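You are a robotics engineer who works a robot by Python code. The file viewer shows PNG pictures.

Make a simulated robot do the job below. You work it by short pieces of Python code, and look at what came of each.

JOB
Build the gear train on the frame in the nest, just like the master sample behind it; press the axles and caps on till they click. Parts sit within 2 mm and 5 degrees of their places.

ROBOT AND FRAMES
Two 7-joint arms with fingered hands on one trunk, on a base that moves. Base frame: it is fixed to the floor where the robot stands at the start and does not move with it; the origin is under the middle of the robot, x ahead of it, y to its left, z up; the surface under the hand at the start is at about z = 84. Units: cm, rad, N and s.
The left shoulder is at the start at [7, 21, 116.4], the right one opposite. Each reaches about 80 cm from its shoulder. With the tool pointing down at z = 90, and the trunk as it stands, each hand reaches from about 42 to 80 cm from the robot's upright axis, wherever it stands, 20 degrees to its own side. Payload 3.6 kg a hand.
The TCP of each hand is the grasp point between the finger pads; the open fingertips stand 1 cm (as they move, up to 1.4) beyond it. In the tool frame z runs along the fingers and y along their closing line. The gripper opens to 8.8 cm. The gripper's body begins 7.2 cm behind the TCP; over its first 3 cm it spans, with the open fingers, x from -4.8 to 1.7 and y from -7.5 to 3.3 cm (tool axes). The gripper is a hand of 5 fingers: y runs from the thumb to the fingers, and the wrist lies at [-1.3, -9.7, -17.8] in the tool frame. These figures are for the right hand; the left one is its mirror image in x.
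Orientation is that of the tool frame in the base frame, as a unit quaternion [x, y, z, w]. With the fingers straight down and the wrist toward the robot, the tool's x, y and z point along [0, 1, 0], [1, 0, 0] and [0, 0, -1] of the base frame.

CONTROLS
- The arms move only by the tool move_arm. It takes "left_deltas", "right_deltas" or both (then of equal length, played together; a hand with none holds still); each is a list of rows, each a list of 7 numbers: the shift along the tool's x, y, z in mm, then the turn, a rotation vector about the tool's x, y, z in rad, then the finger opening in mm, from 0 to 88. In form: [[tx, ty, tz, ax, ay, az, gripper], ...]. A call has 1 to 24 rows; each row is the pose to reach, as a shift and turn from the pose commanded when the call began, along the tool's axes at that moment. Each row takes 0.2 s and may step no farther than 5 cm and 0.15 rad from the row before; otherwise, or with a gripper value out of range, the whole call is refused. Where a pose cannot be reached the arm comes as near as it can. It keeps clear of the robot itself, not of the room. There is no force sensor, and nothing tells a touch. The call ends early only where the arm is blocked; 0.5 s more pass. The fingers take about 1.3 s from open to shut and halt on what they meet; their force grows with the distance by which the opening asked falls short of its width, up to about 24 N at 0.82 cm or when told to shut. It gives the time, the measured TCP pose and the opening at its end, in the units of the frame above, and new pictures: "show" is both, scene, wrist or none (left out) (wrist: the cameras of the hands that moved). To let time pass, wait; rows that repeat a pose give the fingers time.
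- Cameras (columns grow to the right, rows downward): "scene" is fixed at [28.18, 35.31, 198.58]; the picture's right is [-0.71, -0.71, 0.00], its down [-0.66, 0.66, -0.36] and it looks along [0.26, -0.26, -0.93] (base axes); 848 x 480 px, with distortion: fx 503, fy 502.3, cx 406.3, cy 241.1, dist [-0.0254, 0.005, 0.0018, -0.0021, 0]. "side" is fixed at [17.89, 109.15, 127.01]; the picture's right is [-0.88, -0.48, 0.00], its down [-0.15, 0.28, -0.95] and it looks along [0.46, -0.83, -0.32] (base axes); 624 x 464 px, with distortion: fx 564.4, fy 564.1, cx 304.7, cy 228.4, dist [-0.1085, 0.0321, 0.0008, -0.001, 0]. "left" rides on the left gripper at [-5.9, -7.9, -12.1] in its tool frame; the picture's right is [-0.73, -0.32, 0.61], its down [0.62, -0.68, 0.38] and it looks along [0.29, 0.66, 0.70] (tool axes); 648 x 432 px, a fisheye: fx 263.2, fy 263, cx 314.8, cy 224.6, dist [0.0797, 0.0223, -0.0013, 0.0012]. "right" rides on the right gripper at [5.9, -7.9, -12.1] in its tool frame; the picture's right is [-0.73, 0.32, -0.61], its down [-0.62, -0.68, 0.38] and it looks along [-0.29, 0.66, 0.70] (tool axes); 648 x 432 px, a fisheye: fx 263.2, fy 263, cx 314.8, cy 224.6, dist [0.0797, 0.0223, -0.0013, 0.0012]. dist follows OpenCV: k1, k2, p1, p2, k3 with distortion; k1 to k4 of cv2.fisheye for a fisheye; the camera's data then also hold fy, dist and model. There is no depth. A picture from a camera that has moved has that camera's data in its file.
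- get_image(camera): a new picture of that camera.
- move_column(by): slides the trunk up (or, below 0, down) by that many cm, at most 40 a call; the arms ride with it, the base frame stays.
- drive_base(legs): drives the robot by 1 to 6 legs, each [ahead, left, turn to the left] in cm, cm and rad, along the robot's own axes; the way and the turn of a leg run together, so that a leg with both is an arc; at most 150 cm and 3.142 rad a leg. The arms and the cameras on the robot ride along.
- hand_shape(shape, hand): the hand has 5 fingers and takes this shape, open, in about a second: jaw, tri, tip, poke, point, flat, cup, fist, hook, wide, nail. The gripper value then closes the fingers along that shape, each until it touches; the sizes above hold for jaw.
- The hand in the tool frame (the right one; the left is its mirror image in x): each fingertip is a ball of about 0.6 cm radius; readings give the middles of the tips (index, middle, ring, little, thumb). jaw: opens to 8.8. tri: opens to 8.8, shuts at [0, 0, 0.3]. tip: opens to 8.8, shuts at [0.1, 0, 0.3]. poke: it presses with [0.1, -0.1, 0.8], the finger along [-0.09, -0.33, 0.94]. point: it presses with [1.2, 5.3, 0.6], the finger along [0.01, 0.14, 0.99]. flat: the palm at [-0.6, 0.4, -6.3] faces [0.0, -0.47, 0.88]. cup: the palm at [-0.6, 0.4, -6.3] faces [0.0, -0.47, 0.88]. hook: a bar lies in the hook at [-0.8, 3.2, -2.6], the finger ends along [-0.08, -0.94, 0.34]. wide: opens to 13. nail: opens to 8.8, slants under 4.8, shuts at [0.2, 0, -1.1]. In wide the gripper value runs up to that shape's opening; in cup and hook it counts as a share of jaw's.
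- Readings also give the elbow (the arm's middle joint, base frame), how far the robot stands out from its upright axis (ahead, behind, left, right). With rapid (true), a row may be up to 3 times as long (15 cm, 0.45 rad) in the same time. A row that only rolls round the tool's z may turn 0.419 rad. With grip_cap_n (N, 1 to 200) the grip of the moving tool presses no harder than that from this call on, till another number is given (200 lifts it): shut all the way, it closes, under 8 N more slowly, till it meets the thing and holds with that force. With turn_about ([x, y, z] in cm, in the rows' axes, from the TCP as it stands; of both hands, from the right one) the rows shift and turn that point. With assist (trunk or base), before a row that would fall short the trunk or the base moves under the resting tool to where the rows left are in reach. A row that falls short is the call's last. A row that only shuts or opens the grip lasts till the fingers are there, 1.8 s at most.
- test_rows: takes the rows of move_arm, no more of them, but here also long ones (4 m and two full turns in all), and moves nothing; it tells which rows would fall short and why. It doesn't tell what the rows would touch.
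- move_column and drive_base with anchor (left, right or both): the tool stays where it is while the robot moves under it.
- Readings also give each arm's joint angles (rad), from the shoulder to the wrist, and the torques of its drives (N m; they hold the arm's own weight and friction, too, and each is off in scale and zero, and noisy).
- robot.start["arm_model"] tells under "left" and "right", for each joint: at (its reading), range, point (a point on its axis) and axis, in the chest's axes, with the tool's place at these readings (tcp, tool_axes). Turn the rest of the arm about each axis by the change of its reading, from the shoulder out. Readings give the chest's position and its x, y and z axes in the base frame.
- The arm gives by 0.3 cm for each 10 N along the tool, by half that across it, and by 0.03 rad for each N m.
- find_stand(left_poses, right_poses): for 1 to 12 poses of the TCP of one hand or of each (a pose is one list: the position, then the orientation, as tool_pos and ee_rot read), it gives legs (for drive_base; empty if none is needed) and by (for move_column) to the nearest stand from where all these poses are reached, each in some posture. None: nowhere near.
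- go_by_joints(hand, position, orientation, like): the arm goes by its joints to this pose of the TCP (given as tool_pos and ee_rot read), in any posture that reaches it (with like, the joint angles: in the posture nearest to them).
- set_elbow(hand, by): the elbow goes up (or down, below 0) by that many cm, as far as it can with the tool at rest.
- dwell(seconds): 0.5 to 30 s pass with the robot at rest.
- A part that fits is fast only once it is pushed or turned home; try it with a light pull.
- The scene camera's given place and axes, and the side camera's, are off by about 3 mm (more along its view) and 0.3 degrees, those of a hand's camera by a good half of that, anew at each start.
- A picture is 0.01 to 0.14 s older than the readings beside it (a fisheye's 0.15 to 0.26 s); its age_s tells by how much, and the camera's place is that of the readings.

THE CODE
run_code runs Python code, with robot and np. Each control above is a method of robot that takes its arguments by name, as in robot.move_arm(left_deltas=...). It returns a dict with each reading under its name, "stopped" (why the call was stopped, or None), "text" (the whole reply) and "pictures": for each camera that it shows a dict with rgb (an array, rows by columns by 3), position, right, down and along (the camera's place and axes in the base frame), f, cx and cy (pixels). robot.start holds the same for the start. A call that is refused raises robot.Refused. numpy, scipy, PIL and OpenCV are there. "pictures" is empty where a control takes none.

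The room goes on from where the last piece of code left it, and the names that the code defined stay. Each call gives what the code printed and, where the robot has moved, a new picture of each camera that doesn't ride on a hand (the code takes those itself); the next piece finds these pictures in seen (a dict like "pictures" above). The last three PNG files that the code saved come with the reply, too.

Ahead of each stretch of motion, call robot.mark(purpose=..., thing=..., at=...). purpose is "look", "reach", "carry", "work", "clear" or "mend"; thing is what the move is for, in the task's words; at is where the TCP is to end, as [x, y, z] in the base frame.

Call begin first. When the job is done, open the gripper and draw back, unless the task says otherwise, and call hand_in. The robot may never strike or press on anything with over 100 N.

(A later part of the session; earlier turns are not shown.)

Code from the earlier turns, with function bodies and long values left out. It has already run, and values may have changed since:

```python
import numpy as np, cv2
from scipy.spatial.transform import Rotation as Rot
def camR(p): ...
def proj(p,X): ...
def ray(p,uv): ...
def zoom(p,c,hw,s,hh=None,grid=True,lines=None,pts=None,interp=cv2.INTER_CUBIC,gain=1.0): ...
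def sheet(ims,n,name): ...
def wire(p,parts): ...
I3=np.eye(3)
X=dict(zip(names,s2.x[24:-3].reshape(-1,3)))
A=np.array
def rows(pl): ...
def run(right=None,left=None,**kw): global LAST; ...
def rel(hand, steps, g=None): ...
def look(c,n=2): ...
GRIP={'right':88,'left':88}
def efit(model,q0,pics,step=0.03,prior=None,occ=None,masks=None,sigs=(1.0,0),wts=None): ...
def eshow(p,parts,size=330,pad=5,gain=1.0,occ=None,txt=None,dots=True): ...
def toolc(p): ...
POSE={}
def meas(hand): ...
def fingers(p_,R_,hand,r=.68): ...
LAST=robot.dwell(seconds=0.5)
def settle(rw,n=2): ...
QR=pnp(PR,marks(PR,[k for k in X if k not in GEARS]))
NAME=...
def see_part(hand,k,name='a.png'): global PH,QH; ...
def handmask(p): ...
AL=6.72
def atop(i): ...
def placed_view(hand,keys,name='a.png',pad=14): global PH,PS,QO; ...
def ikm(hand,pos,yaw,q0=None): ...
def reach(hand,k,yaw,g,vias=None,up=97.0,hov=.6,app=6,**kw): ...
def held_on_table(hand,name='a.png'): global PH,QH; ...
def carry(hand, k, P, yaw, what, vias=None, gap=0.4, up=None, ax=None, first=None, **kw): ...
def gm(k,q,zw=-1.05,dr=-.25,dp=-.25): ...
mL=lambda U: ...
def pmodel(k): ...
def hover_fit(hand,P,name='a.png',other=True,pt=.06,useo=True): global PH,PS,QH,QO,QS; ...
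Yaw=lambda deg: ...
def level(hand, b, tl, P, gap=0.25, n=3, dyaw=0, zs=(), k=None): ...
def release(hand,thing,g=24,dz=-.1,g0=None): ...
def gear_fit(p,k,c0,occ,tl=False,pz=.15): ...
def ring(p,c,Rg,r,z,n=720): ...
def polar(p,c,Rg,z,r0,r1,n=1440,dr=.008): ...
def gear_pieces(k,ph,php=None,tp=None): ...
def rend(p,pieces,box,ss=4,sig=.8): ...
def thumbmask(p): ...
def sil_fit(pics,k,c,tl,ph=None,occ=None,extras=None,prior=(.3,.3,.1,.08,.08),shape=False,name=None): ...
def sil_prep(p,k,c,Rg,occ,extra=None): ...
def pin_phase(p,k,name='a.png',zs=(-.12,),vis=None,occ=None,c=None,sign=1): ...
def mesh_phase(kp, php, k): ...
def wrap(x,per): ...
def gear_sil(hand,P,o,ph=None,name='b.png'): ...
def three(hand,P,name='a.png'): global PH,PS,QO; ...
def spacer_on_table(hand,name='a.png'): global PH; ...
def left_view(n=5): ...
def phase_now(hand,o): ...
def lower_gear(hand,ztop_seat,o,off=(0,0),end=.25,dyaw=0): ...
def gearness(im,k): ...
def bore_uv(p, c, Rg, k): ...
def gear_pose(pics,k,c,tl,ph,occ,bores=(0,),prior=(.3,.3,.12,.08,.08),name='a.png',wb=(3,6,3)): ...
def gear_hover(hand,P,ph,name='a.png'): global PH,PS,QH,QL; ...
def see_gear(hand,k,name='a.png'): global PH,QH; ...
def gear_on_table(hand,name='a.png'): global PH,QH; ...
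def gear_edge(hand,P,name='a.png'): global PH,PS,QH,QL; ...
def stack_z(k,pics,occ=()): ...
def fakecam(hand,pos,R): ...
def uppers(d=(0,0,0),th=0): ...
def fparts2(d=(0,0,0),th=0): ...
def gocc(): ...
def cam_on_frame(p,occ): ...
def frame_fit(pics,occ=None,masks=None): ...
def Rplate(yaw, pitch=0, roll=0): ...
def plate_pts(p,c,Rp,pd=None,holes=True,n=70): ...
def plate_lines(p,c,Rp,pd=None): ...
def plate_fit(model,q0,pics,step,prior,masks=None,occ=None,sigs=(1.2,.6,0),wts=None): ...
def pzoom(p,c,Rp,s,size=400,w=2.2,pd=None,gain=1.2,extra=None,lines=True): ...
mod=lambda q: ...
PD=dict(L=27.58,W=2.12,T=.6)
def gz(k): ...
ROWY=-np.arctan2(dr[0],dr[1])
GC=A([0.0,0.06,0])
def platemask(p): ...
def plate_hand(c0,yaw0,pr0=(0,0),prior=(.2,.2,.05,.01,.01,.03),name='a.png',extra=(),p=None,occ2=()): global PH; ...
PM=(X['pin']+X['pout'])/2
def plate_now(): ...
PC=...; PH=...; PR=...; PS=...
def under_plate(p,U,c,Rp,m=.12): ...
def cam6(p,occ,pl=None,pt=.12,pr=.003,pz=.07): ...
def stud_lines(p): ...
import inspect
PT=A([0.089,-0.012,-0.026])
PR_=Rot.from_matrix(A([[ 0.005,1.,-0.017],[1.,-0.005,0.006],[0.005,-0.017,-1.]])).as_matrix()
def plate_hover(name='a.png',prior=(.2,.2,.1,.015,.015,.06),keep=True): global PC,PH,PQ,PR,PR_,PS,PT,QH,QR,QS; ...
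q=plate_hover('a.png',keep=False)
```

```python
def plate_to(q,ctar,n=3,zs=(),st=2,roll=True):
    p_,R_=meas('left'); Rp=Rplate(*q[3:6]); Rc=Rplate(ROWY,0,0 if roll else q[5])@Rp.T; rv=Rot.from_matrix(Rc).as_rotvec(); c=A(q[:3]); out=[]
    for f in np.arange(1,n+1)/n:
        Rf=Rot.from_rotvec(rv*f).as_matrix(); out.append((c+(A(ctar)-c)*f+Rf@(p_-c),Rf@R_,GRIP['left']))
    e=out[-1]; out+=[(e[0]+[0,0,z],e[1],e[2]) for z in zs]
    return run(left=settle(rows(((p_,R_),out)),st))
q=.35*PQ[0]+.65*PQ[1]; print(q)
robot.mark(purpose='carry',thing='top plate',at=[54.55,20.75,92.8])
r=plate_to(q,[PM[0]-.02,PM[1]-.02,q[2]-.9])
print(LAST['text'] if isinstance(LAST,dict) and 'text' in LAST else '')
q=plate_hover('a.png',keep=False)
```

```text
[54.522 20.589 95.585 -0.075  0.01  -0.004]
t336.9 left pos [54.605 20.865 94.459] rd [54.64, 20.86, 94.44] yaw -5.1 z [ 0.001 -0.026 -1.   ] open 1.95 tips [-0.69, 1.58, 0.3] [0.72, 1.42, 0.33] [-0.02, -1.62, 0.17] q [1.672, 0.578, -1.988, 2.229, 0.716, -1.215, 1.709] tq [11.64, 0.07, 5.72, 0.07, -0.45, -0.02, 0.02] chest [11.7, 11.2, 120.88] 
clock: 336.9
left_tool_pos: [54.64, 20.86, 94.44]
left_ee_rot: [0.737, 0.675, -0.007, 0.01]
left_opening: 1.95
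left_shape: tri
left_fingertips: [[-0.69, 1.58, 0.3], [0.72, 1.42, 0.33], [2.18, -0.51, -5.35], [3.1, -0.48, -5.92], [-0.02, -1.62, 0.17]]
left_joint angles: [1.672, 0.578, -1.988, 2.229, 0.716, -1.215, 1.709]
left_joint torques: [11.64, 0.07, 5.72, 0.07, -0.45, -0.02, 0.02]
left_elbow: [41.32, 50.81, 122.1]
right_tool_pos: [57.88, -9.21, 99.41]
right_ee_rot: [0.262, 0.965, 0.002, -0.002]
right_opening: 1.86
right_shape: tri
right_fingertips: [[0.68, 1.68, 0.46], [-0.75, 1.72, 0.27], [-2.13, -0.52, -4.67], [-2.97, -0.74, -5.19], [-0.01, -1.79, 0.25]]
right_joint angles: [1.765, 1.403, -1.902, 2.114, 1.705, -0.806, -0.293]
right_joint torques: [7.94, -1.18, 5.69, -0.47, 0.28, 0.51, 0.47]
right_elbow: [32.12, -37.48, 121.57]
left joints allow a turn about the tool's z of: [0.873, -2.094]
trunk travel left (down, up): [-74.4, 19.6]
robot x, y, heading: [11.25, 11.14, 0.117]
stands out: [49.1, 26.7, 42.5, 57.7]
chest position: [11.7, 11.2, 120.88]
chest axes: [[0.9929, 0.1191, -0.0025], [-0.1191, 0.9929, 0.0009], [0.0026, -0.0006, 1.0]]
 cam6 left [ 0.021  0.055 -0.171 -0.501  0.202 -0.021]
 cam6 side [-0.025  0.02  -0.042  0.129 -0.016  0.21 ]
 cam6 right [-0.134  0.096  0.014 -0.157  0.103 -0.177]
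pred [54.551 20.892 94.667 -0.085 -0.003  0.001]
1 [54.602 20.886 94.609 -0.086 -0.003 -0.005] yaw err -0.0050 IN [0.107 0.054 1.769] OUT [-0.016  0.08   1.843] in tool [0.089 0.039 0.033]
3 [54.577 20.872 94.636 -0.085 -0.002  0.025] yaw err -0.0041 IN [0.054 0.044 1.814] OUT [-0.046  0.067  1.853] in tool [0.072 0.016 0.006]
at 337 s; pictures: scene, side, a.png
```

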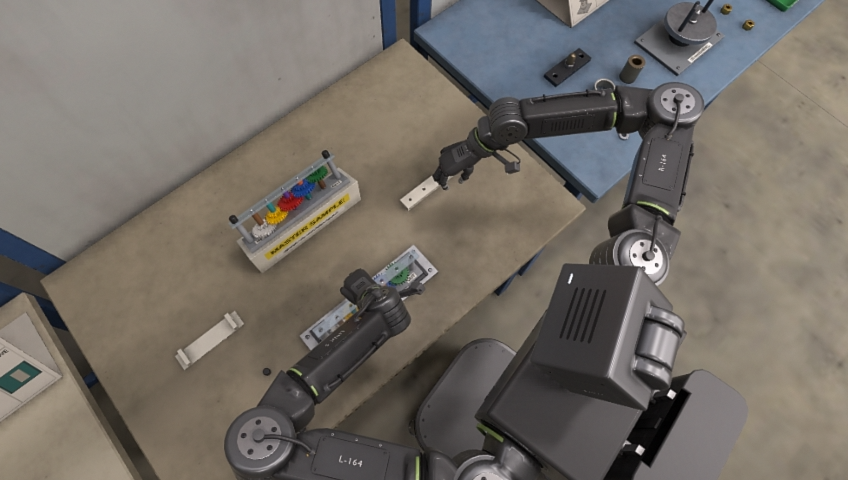

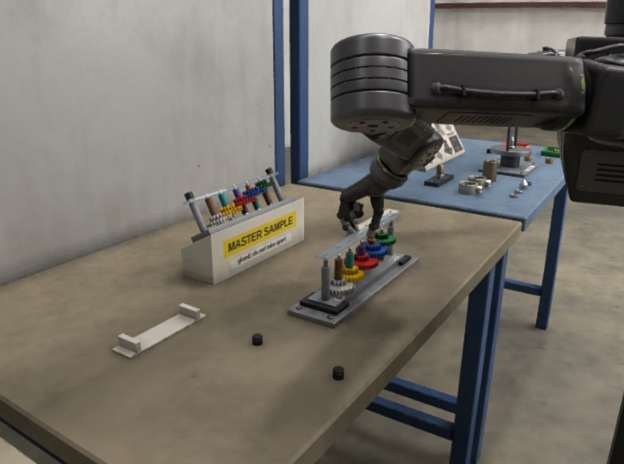

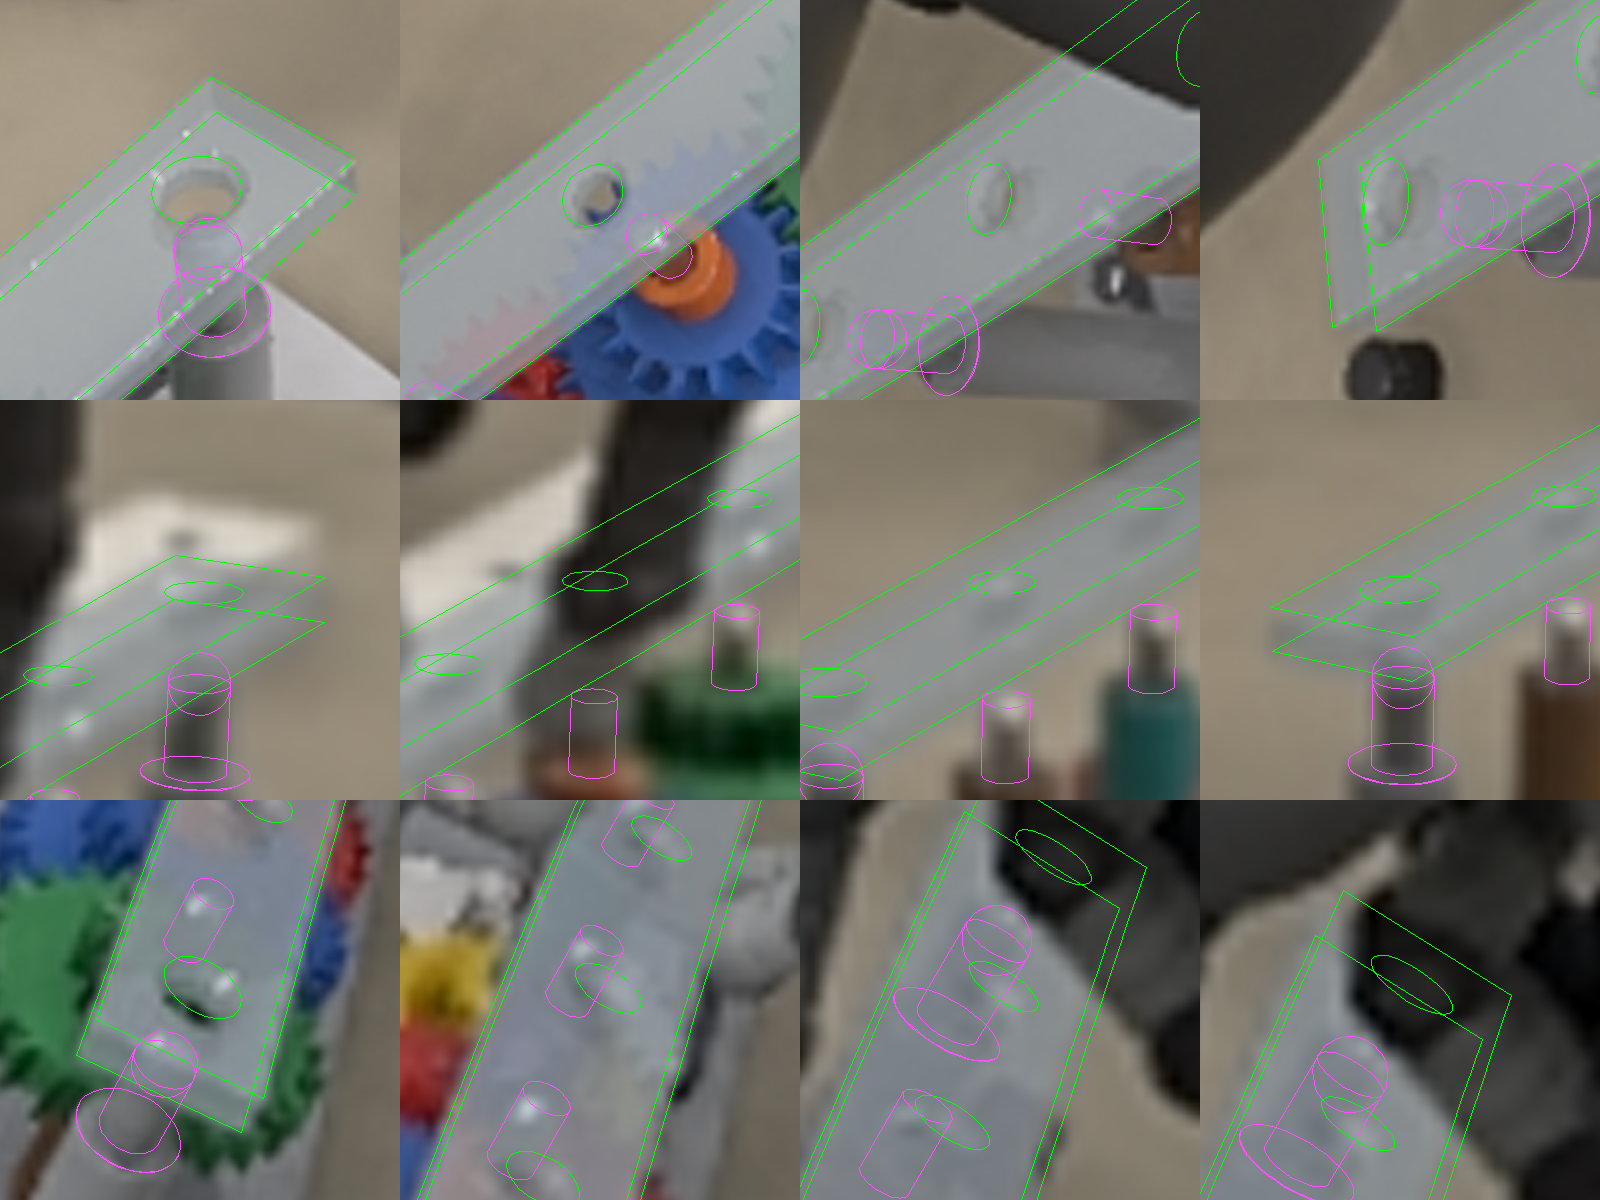

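```python
p_,R_=meas('left'); Rz=Rot.from_rotvec([0,0,.002]).as_matrix()
out=[(p_+A([-.03,-.07,z]),Rz@R_,0) for z in (-.08,-.25,-.5,-.78)]
run(left=settle(rows(((p_,R_),out)),1))
q=plate_hover('a.png',keep=False)
```

```text
t338.1 left pos [54.603 20.756 93.806] rd [54.7, 20.7, 93.83] yaw -5.1 z [ 0.003 -0.025 -1.   ] open 1.95 tips [-0.69, 1.58, 0.3] [0.72, 1.42, 0.33] [-0.02, -1.62, 0.17] q [1.653, 0.571, -1.995, 2.218, 0.693, -1.213, 1.714] tq [11.49, -0.49, 5.59, -0.19, -0.53, 0.01, 0.06] chest [11.69, 11.21, 120.88] 
 cam6 left [-0.02   0.092 -0.105 -0.479  0.264 -0.146]
 cam6 side [ 0.006  0.001 -0.02   0.033  0.001  0.33 ]
 cam6 right [-0.131  0.122  0.015 -0.081  0.167 -0.255]
pred [54.55  20.785 93.918 -0.083 -0.002 -0.002]
1 [54.597 20.812 93.876 -0.082  0.008 -0.001] yaw err -0.0012 IN [ 0.054 -0.009  1.175] OUT [0.025 0.009 0.972] in tool [0.121 0.032 0.016]
3 [54.564 20.79  93.9   -0.08   0.011  0.001] yaw err 0.0011 IN [-0.009 -0.027  1.234] OUT [ 0.02  -0.012  0.96 ] in tool [ 0.097  0.002 -0.008]
at 338 s; pictures: scene, side, a.png
```

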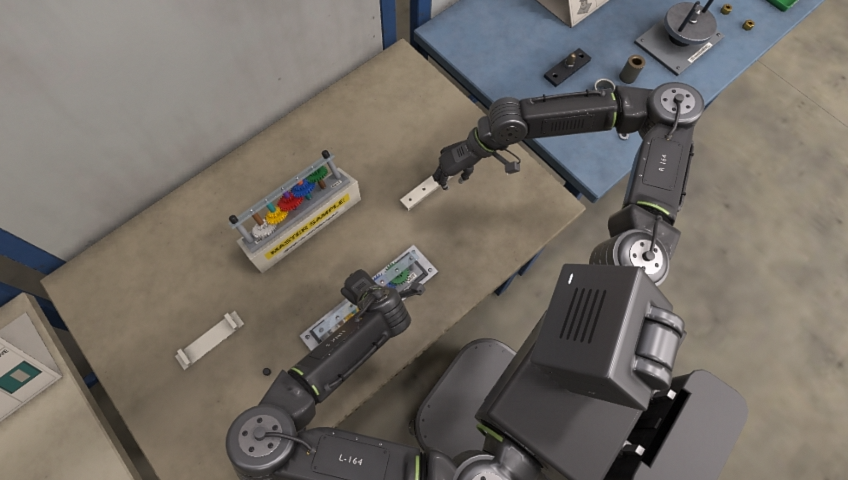

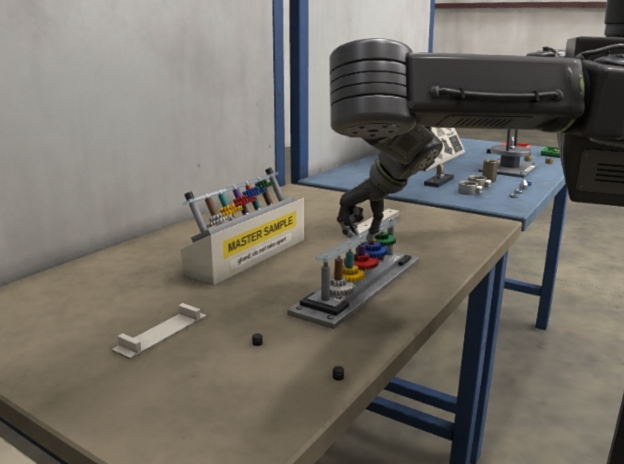

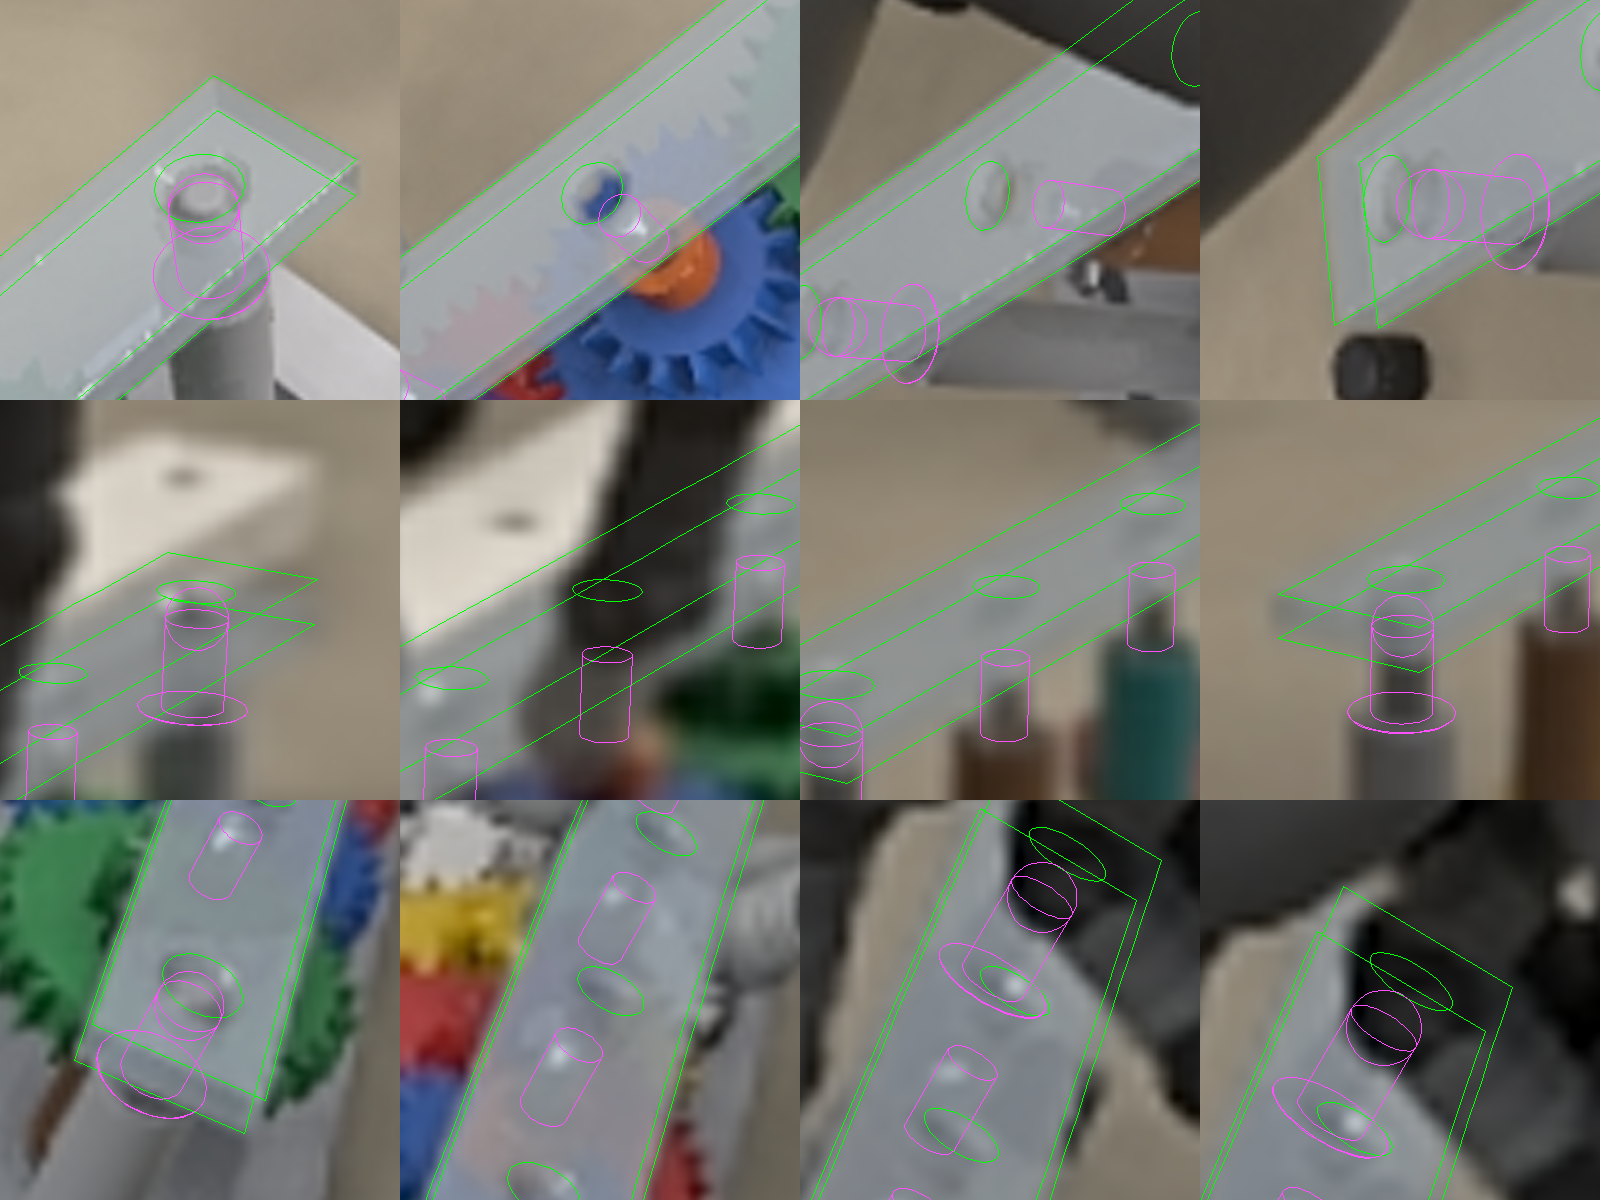

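```python
c,Rp=q[:3],Rplate(*q[3:6])
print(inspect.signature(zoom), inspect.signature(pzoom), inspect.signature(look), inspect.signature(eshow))
from PIL import Image
def crop(p,P,w=2.0,n=600):
    u=proj(p,A([P]))[0]; d=np.linalg.norm(A(P)-A(p['position'])); h=max(8,int(round(w*p['f']/d)))
    im=Image.fromarray(np.clip(p['rgb'],0,255).astype(np.uint8))
    return im.transform((n,n),Image.EXTENT,(u[0]+.5-h,u[1]+.5-h,u[0]+.5+h,u[1]+.5+h),Image.BICUBIC)
def stretch(im,lo=1,hi=99):
    a=np.asarray(im).astype(float); l,h=np.percentile(a,[lo,hi]); return Image.fromarray(np.clip((a-l)/(h-l)*255,0,255).astype(np.uint8))
L8=look('left',8); S8=look('side',8); R8=look('right',8)
for a,b in ((L8,QH),(S8,QS),(R8,QR)):
    for k in ('position','right','down','along'): a[k]=b[k]
ims=[stretch(crop(x,X[k]+[0,0,1.3],1.6,500)) for k in ('pin','pout') for x in (L8,S8,R8)]
W=Image.new('RGB',(1500,1000))
for i,im in enumerate(ims): W.paste(im,(500*(i%3),500*(i//3)))
W.save('a.png')
```

```text
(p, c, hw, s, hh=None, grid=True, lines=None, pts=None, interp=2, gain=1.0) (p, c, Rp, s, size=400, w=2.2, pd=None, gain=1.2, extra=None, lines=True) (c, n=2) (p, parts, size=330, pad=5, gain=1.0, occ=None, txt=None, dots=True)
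at 338 s; pictures: a.png
```

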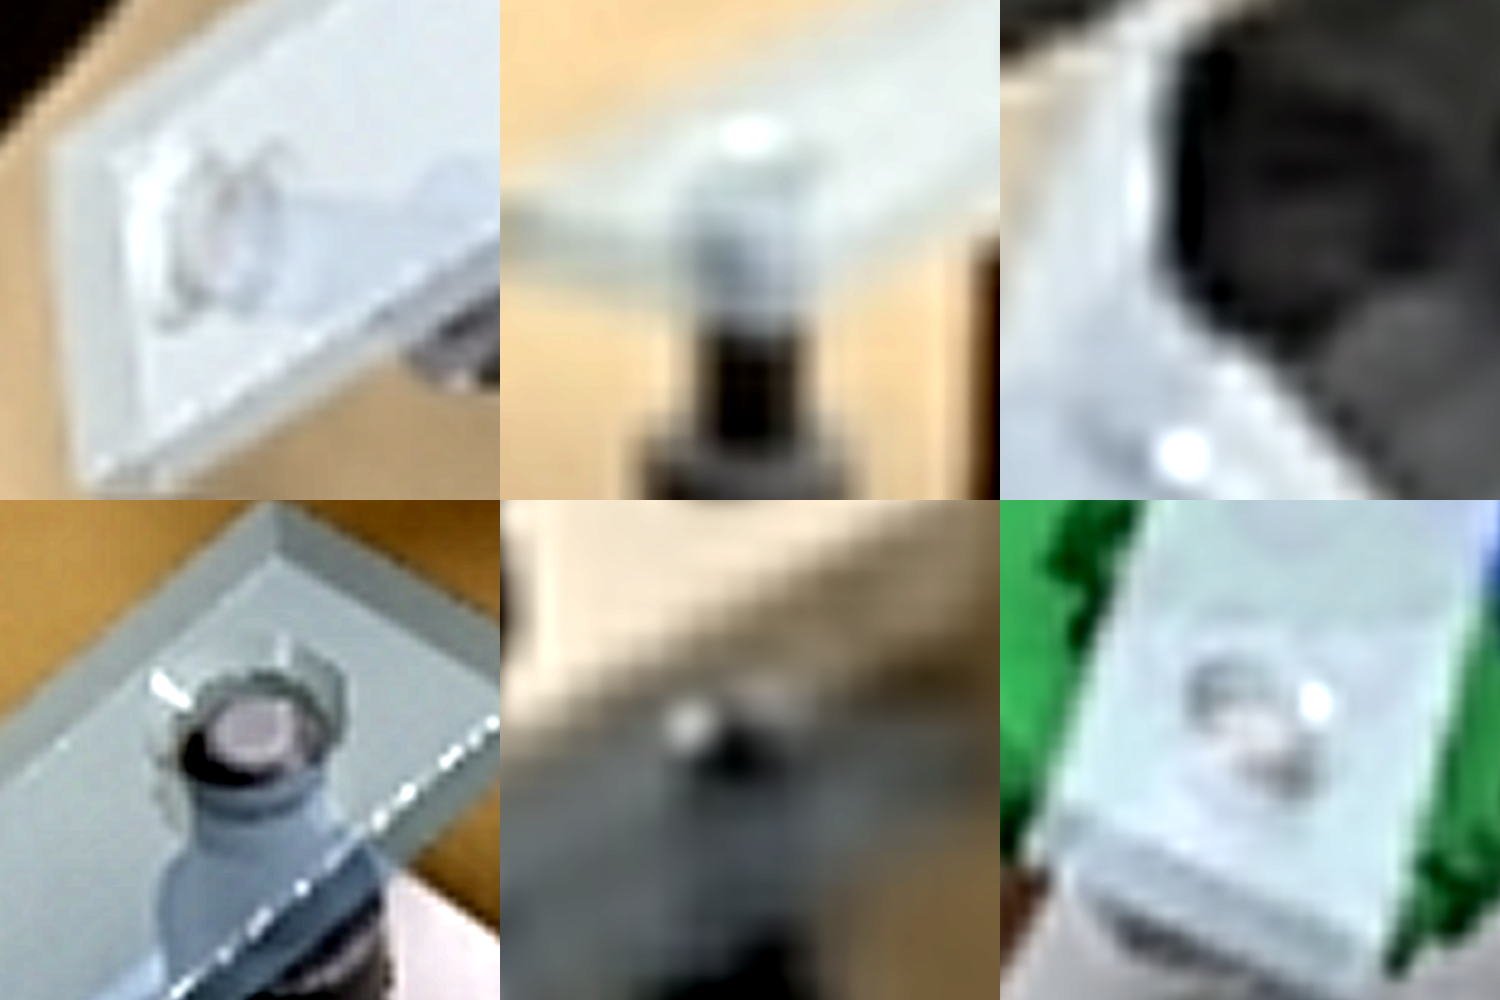

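```python
run(left=settle(rel('left',[[-.02,0,-.15],[-.02,0,-.35],[-.02,0,-.55]]),1))
q=plate_hover('a.png',keep=False)
```

```text
t339.1 left pos [54.484 20.725 93.166] rd [54.58, 20.69, 93.15] yaw -5.0 z [-0.    -0.024 -1.   ] open 1.95 tips [-0.69, 1.58, 0.3] [0.72, 1.42, 0.33] [-0.02, -1.62, 0.17] q [1.637, 0.567, -2.0, 2.213, 0.675, -1.213, 1.719] tq [11.36, -0.85, 5.63, 0.26, -0.49, 0.12, 0.07] chest [11.7, 11.22, 120.88] 
 cam6 left [-0.114 -0.007 -0.071  0.209  0.383  0.094]
 cam6 side [ 0.023 -0.012 -0.003 -0.016  0.038  0.388]
 cam6 right [-0.165  0.11   0.003 -0.018  0.069 -0.02 ]
pred [54.527 20.848 93.271 -0.084 -0.008 -0.   ]
1 [54.569 20.923 93.241 -0.084 -0.009  0.006] yaw err -0.0034 IN [0.048 0.09  0.331] OUT [-0.036  0.113  0.545] in tool [0.168 0.023 0.003]
3 [54.566 20.862 93.224 -0.081 -0.003  0.003] yaw err -0.0000 IN [0.005 0.036 0.381] OUT [0.005 0.051 0.463] in tool [0.107 0.025 0.021]
at 339 s; pictures: scene, side, a.png
```

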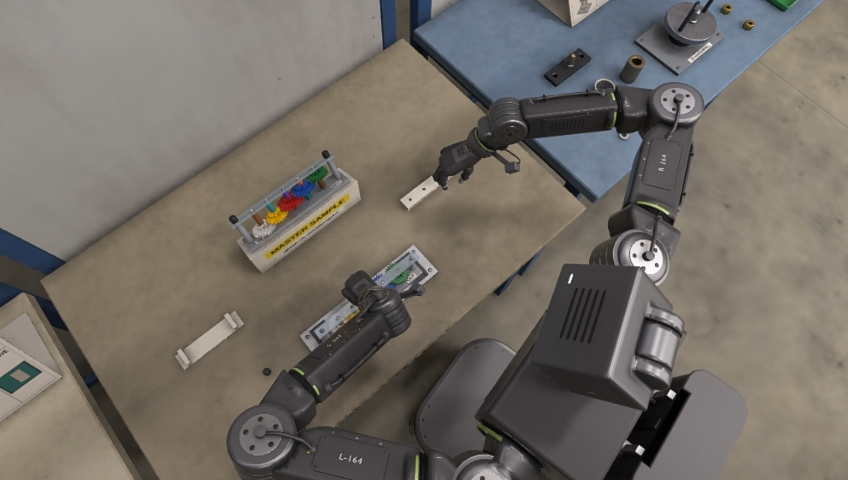

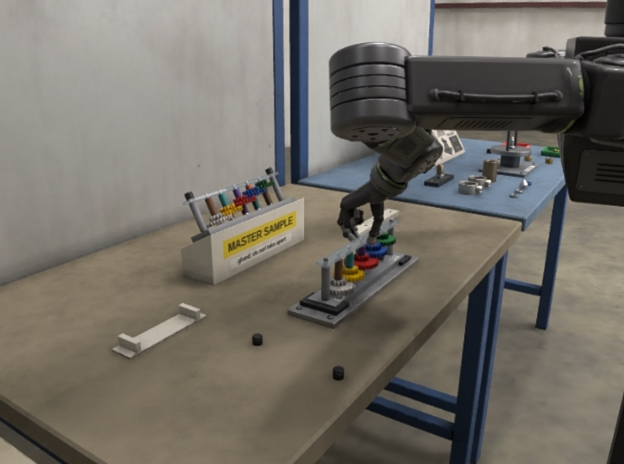

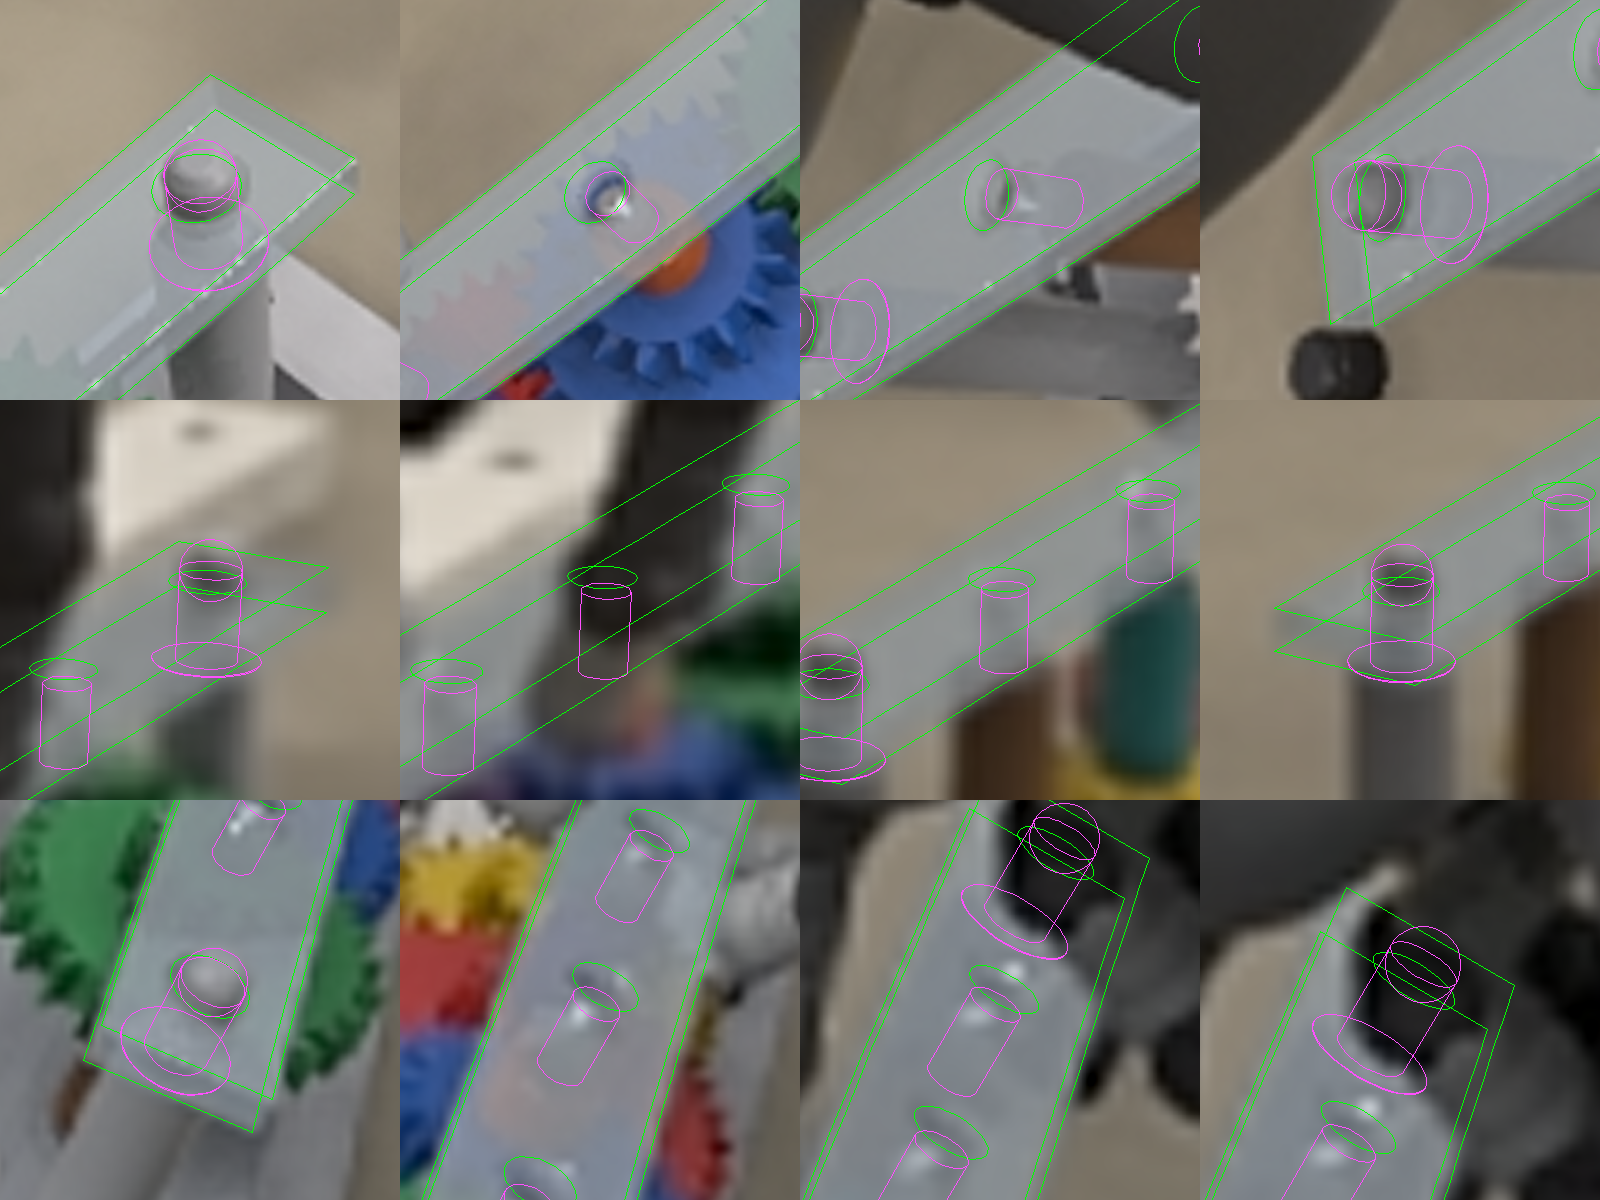

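```python
run(left=settle(rel('left',[[0,0,-.17],[0,0,-.33],[0,0,-.45]]),1))
q=plate_hover('a.png',keep=False)
```

```text
t339.9 left pos [54.575 20.74  92.751] rd [54.53, 20.67, 92.72] yaw -5.1 z [ 0.003 -0.025 -1.   ] open 1.95 tips [-0.69, 1.58, 0.3] [0.72, 1.42, 0.33] [-0.02, -1.62, 0.17] q [1.627, 0.567, -2.004, 2.206, 0.663, -1.208, 1.721] tq [11.62, -0.53, 5.53, -0.31, -0.58, 0.02, 0.04] chest [11.68, 11.21, 120.88] 
 cam6 left [ 0.062  0.04  -0.169 -0.096  0.383  0.202]
 cam6 side [-0.001 -0.019  0.002 -0.03  -0.024  0.304]
 cam6 right [-0.194  0.116 -0.01  -0.027 -0.02   0.087]
pred [54.535 20.837 92.964 -0.086 -0.007 -0.004]
1 [54.55  20.942 92.963 -0.085 -0.008  0.004] yaw err -0.0045 IN [0.045 0.109 0.066] OUT [-0.066  0.134  0.254] in tool [ 0.195 -0.007 -0.027]
3 [54.568 20.831 92.892 -0.079  0.001 -0.019] yaw err 0.0018 IN [-0.002  0.008  0.106] OUT [0.044 0.02  0.072] in tool [0.087 0.02  0.046]
at 340 s; pictures: scene, side, a.png
```

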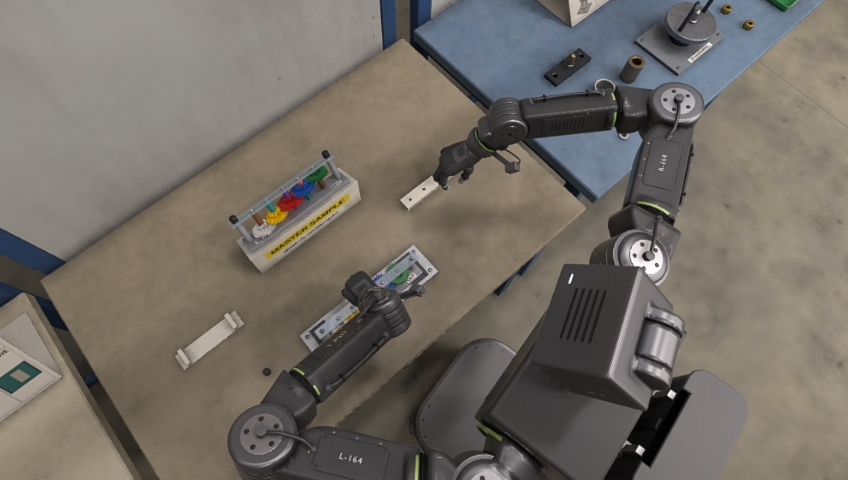

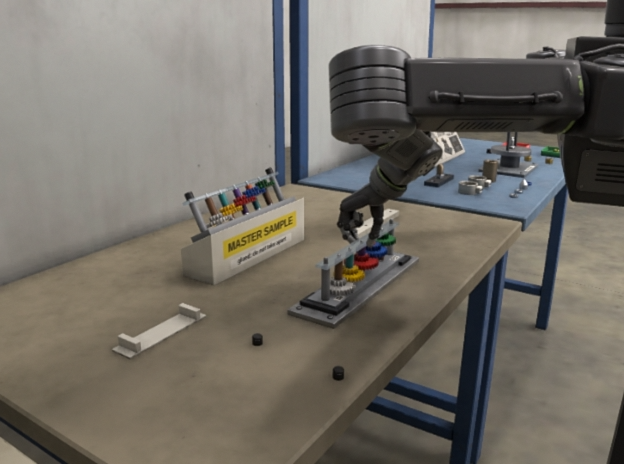

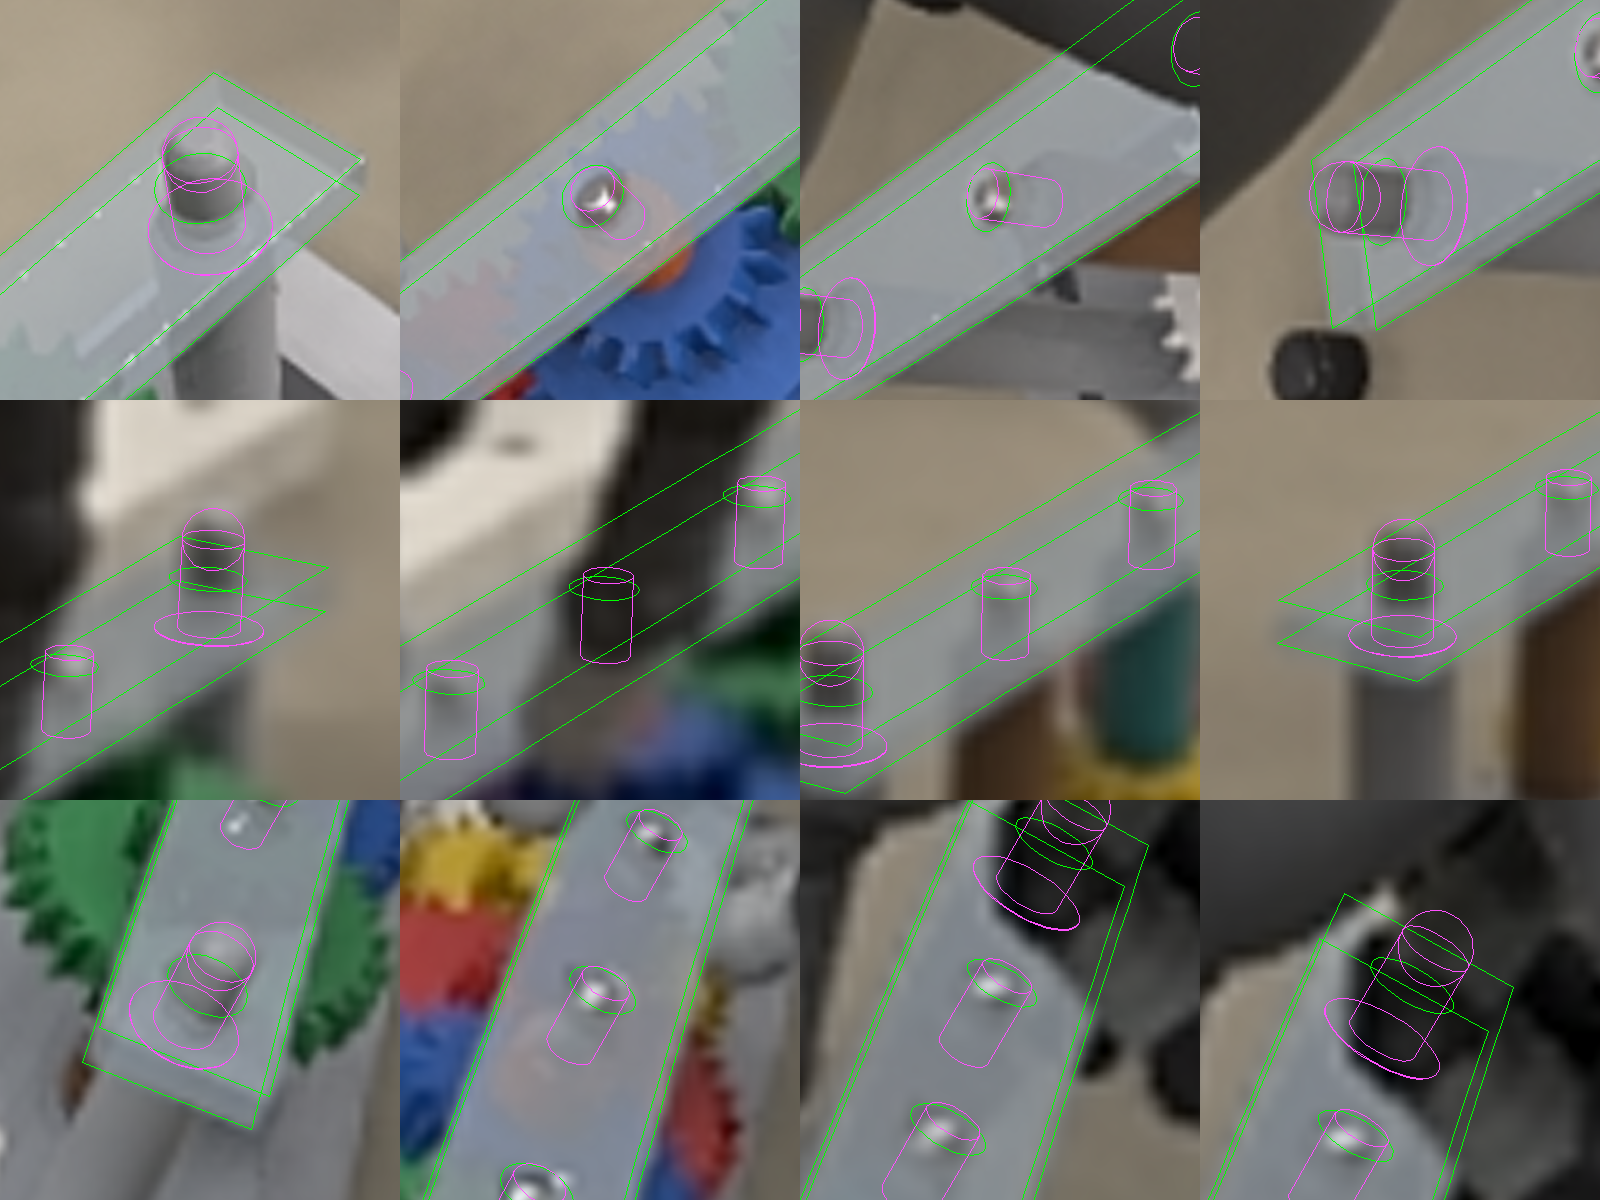

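```python
release('left','top plate',g=32,dz=-.08,g0=22)
print({k:v for k,v in X.items() if k in('c1','c2')})
```

```text
t341.5 left pos [54.605 20.748 92.575] rd [54.58, 20.71, 92.58] yaw -5.1 z [ 0.002 -0.024 -1.   ] open 3.22 tips [-0.77, 2.05, 0.29] [0.71, 2.28, 0.32] [-0.01, -2.3, 0.23] q [1.623, 0.565, -2.005, 2.208, 0.66, -1.21, 1.723] tq [11.86, -0.07, 5.45, 0.25, -0.42, 0.0, 0.03] chest [11.7, 11.21, 120.88] 
{'c1': array([59.46 , 47.68 , 85.464]), 'c2': array([44.984, 49.974, 85.441])}
at 342 s; pictures: scene, side
```

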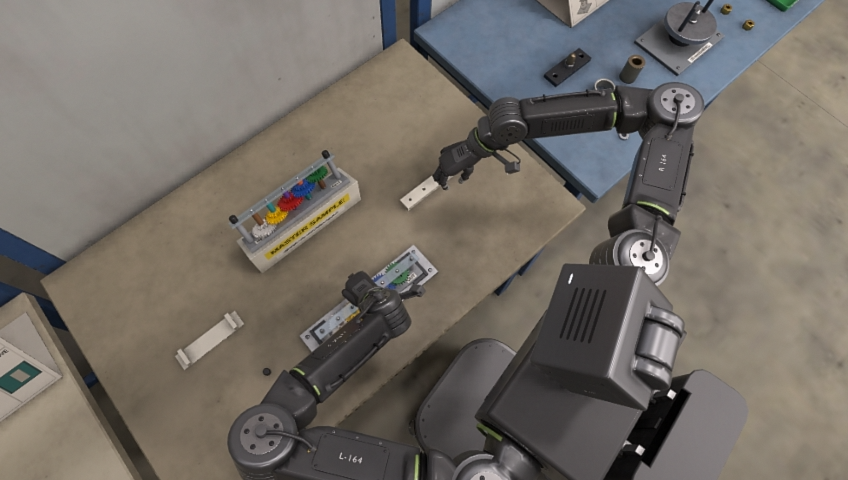

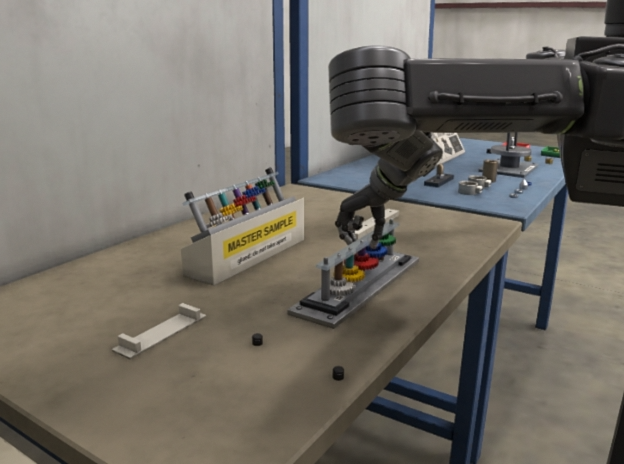

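```python
print(NAME.get('c1'),NAME.get('c2'),gz('c2'),GC,pmodel('c2'))
GC=A([0.02,0.05,0])
for k,yaw in (('c2',-25),('c1',-10),('c1',-25)):
    print(k,yaw,ikm('left',A([X[k][0],X[k][1],gz(k)]),yaw))
for k,yaw in (('pout',-25),('pout',-15),('pin',-10),('pin',-5),('pin',-25)):
    print(k,yaw,ikm('left',X[k]+[0,0,1.7],yaw))
ok=reach('left','c2',-25,28,vias=[(49.5,38,97.5)],up=97.5,hov=.7)
if ok: c=see_part('left','c2')
```

```text
cap cap 85.21953110529239 [0.   0.06 0.  ] [(0.78, -1.35, 0, 0)]
c2 -25 (array([ 1.465,  1.594, -2.116,  2.075,  1.176, -0.366,  0.066]), np.float64(1.3857650295647007e-05), np.float64(0.4384795912393451), np.int64(3))
c1 -10 (array([ 1.533,  1.129, -2.118,  1.763,  0.886, -0.456,  0.812]), np.float64(0.00014307210146624765), np.float64(0.44732214593477115), np.int64(2))
c1 -25 (array([ 1.454,  1.144, -2.007,  1.673,  1.428, -0.394,  0.04 ]), np.float64(1.4799805498487354e-05), np.float64(0.5584080987800628), np.int64(2))
pout -25 (array([ 1.628,  0.243, -1.938,  2.038,  0.768, -1.108,  1.531]), np.float64(1.2504901895682365e-06), np.float64(0.3056421656106818), np.int64(5))
pout -15 (array([ 1.779,  0.122, -2.07 ,  2.029,  0.826, -1.114,  1.832]), np.float64(1.6683506033921852e-06), np.float64(0.2997824102090545), np.int64(5))
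pin -10 (array([ 1.754,  0.981, -2.128,  2.218,  0.73 , -0.897,  1.302]), np.float64(2.096263376960046e-05), np.float64(0.2957092818941369), np.int64(3))
pin -5 (array([ 1.665,  0.986, -2.024,  2.229,  0.709, -1.005,  1.358]), np.float64(9.624048824627467e-05), np.float64(0.2846133858739184), np.int64(3))
pin -25 (array([ 1.766,  1.027, -2.136,  2.165,  0.89 , -0.699,  0.915]), np.float64(7.422256617997157e-05), np.float64(0.34854454744933117), np.int64(3))
15 rows
t345.2 left pos [44.811 50.07  86.044] rd [44.73, 50.1, 86.05] yaw -24.8 z [-0.003  0.001 -1.   ] open 2.79 tips [-0.75, 1.95, 0.33] [0.76, 1.96, 0.34] [-0.01, -2.04, 0.15] q [1.634, 1.623, -2.248, 2.105, 1.185, -0.41, 0.054] tq [5.03, -0.89, 5.39, 1.14, -0.02, 0.42, 0.04] chest [11.63, 11.48, 120.93] 
c2 [45.162 49.894 85.441] map [44.984 49.974 85.441] in tool [-0.018  0.337  0.598] []
at 345 s; pictures: scene, side, a.png
```

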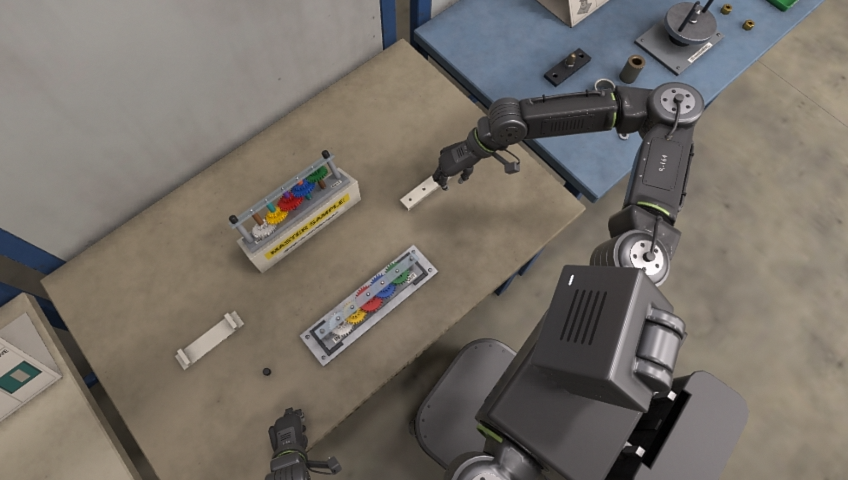

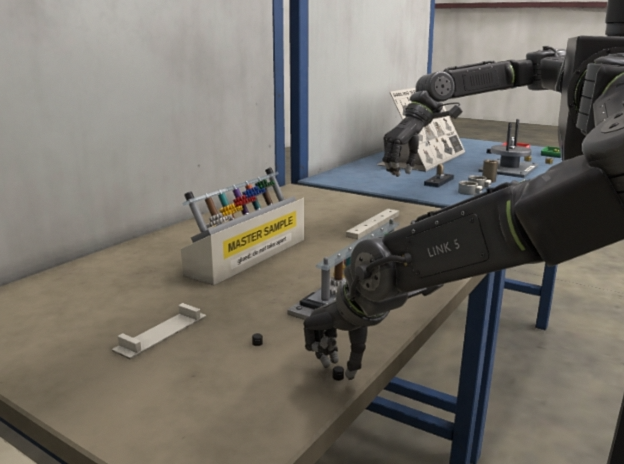

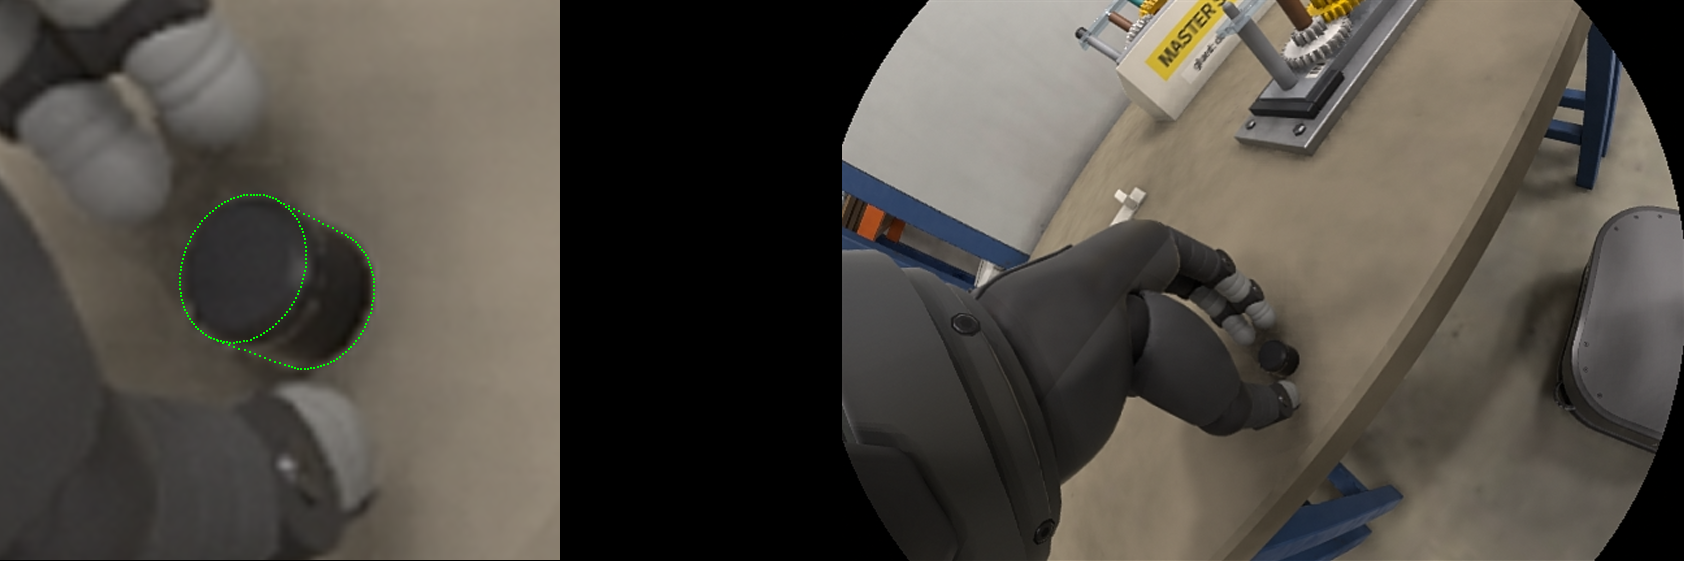

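```python
GC=A([0,0.12,0])
p_,R_=meas('left'); occ=fingers(p_,R_,'left'); PS=look('side',4)
m=lambda q:[(A(q[:3]),I3,[(.78,-1.35,0,0)])]
q=efit(m,c,[QH],step=.05,sigs=(1.,.5,0),occ=occ,prior=[.2,.2,.15]); print(q)
q2=efit(m,c,[QH,PS],step=.05,sigs=(1.,.5,0),occ=occ,prior=[.2,.2,.15]); print(q2)
sheet([eshow(QH,m(q2),500,pad=20,gain=1.5,occ=occ),eshow(PS,m(q2),500,pad=20,gain=1.5,occ=occ)],2,'b.png')
```

```text
[45.292 49.917 85.246]
[45.154 49.892 85.439]
at 345 s; pictures: b.png
```

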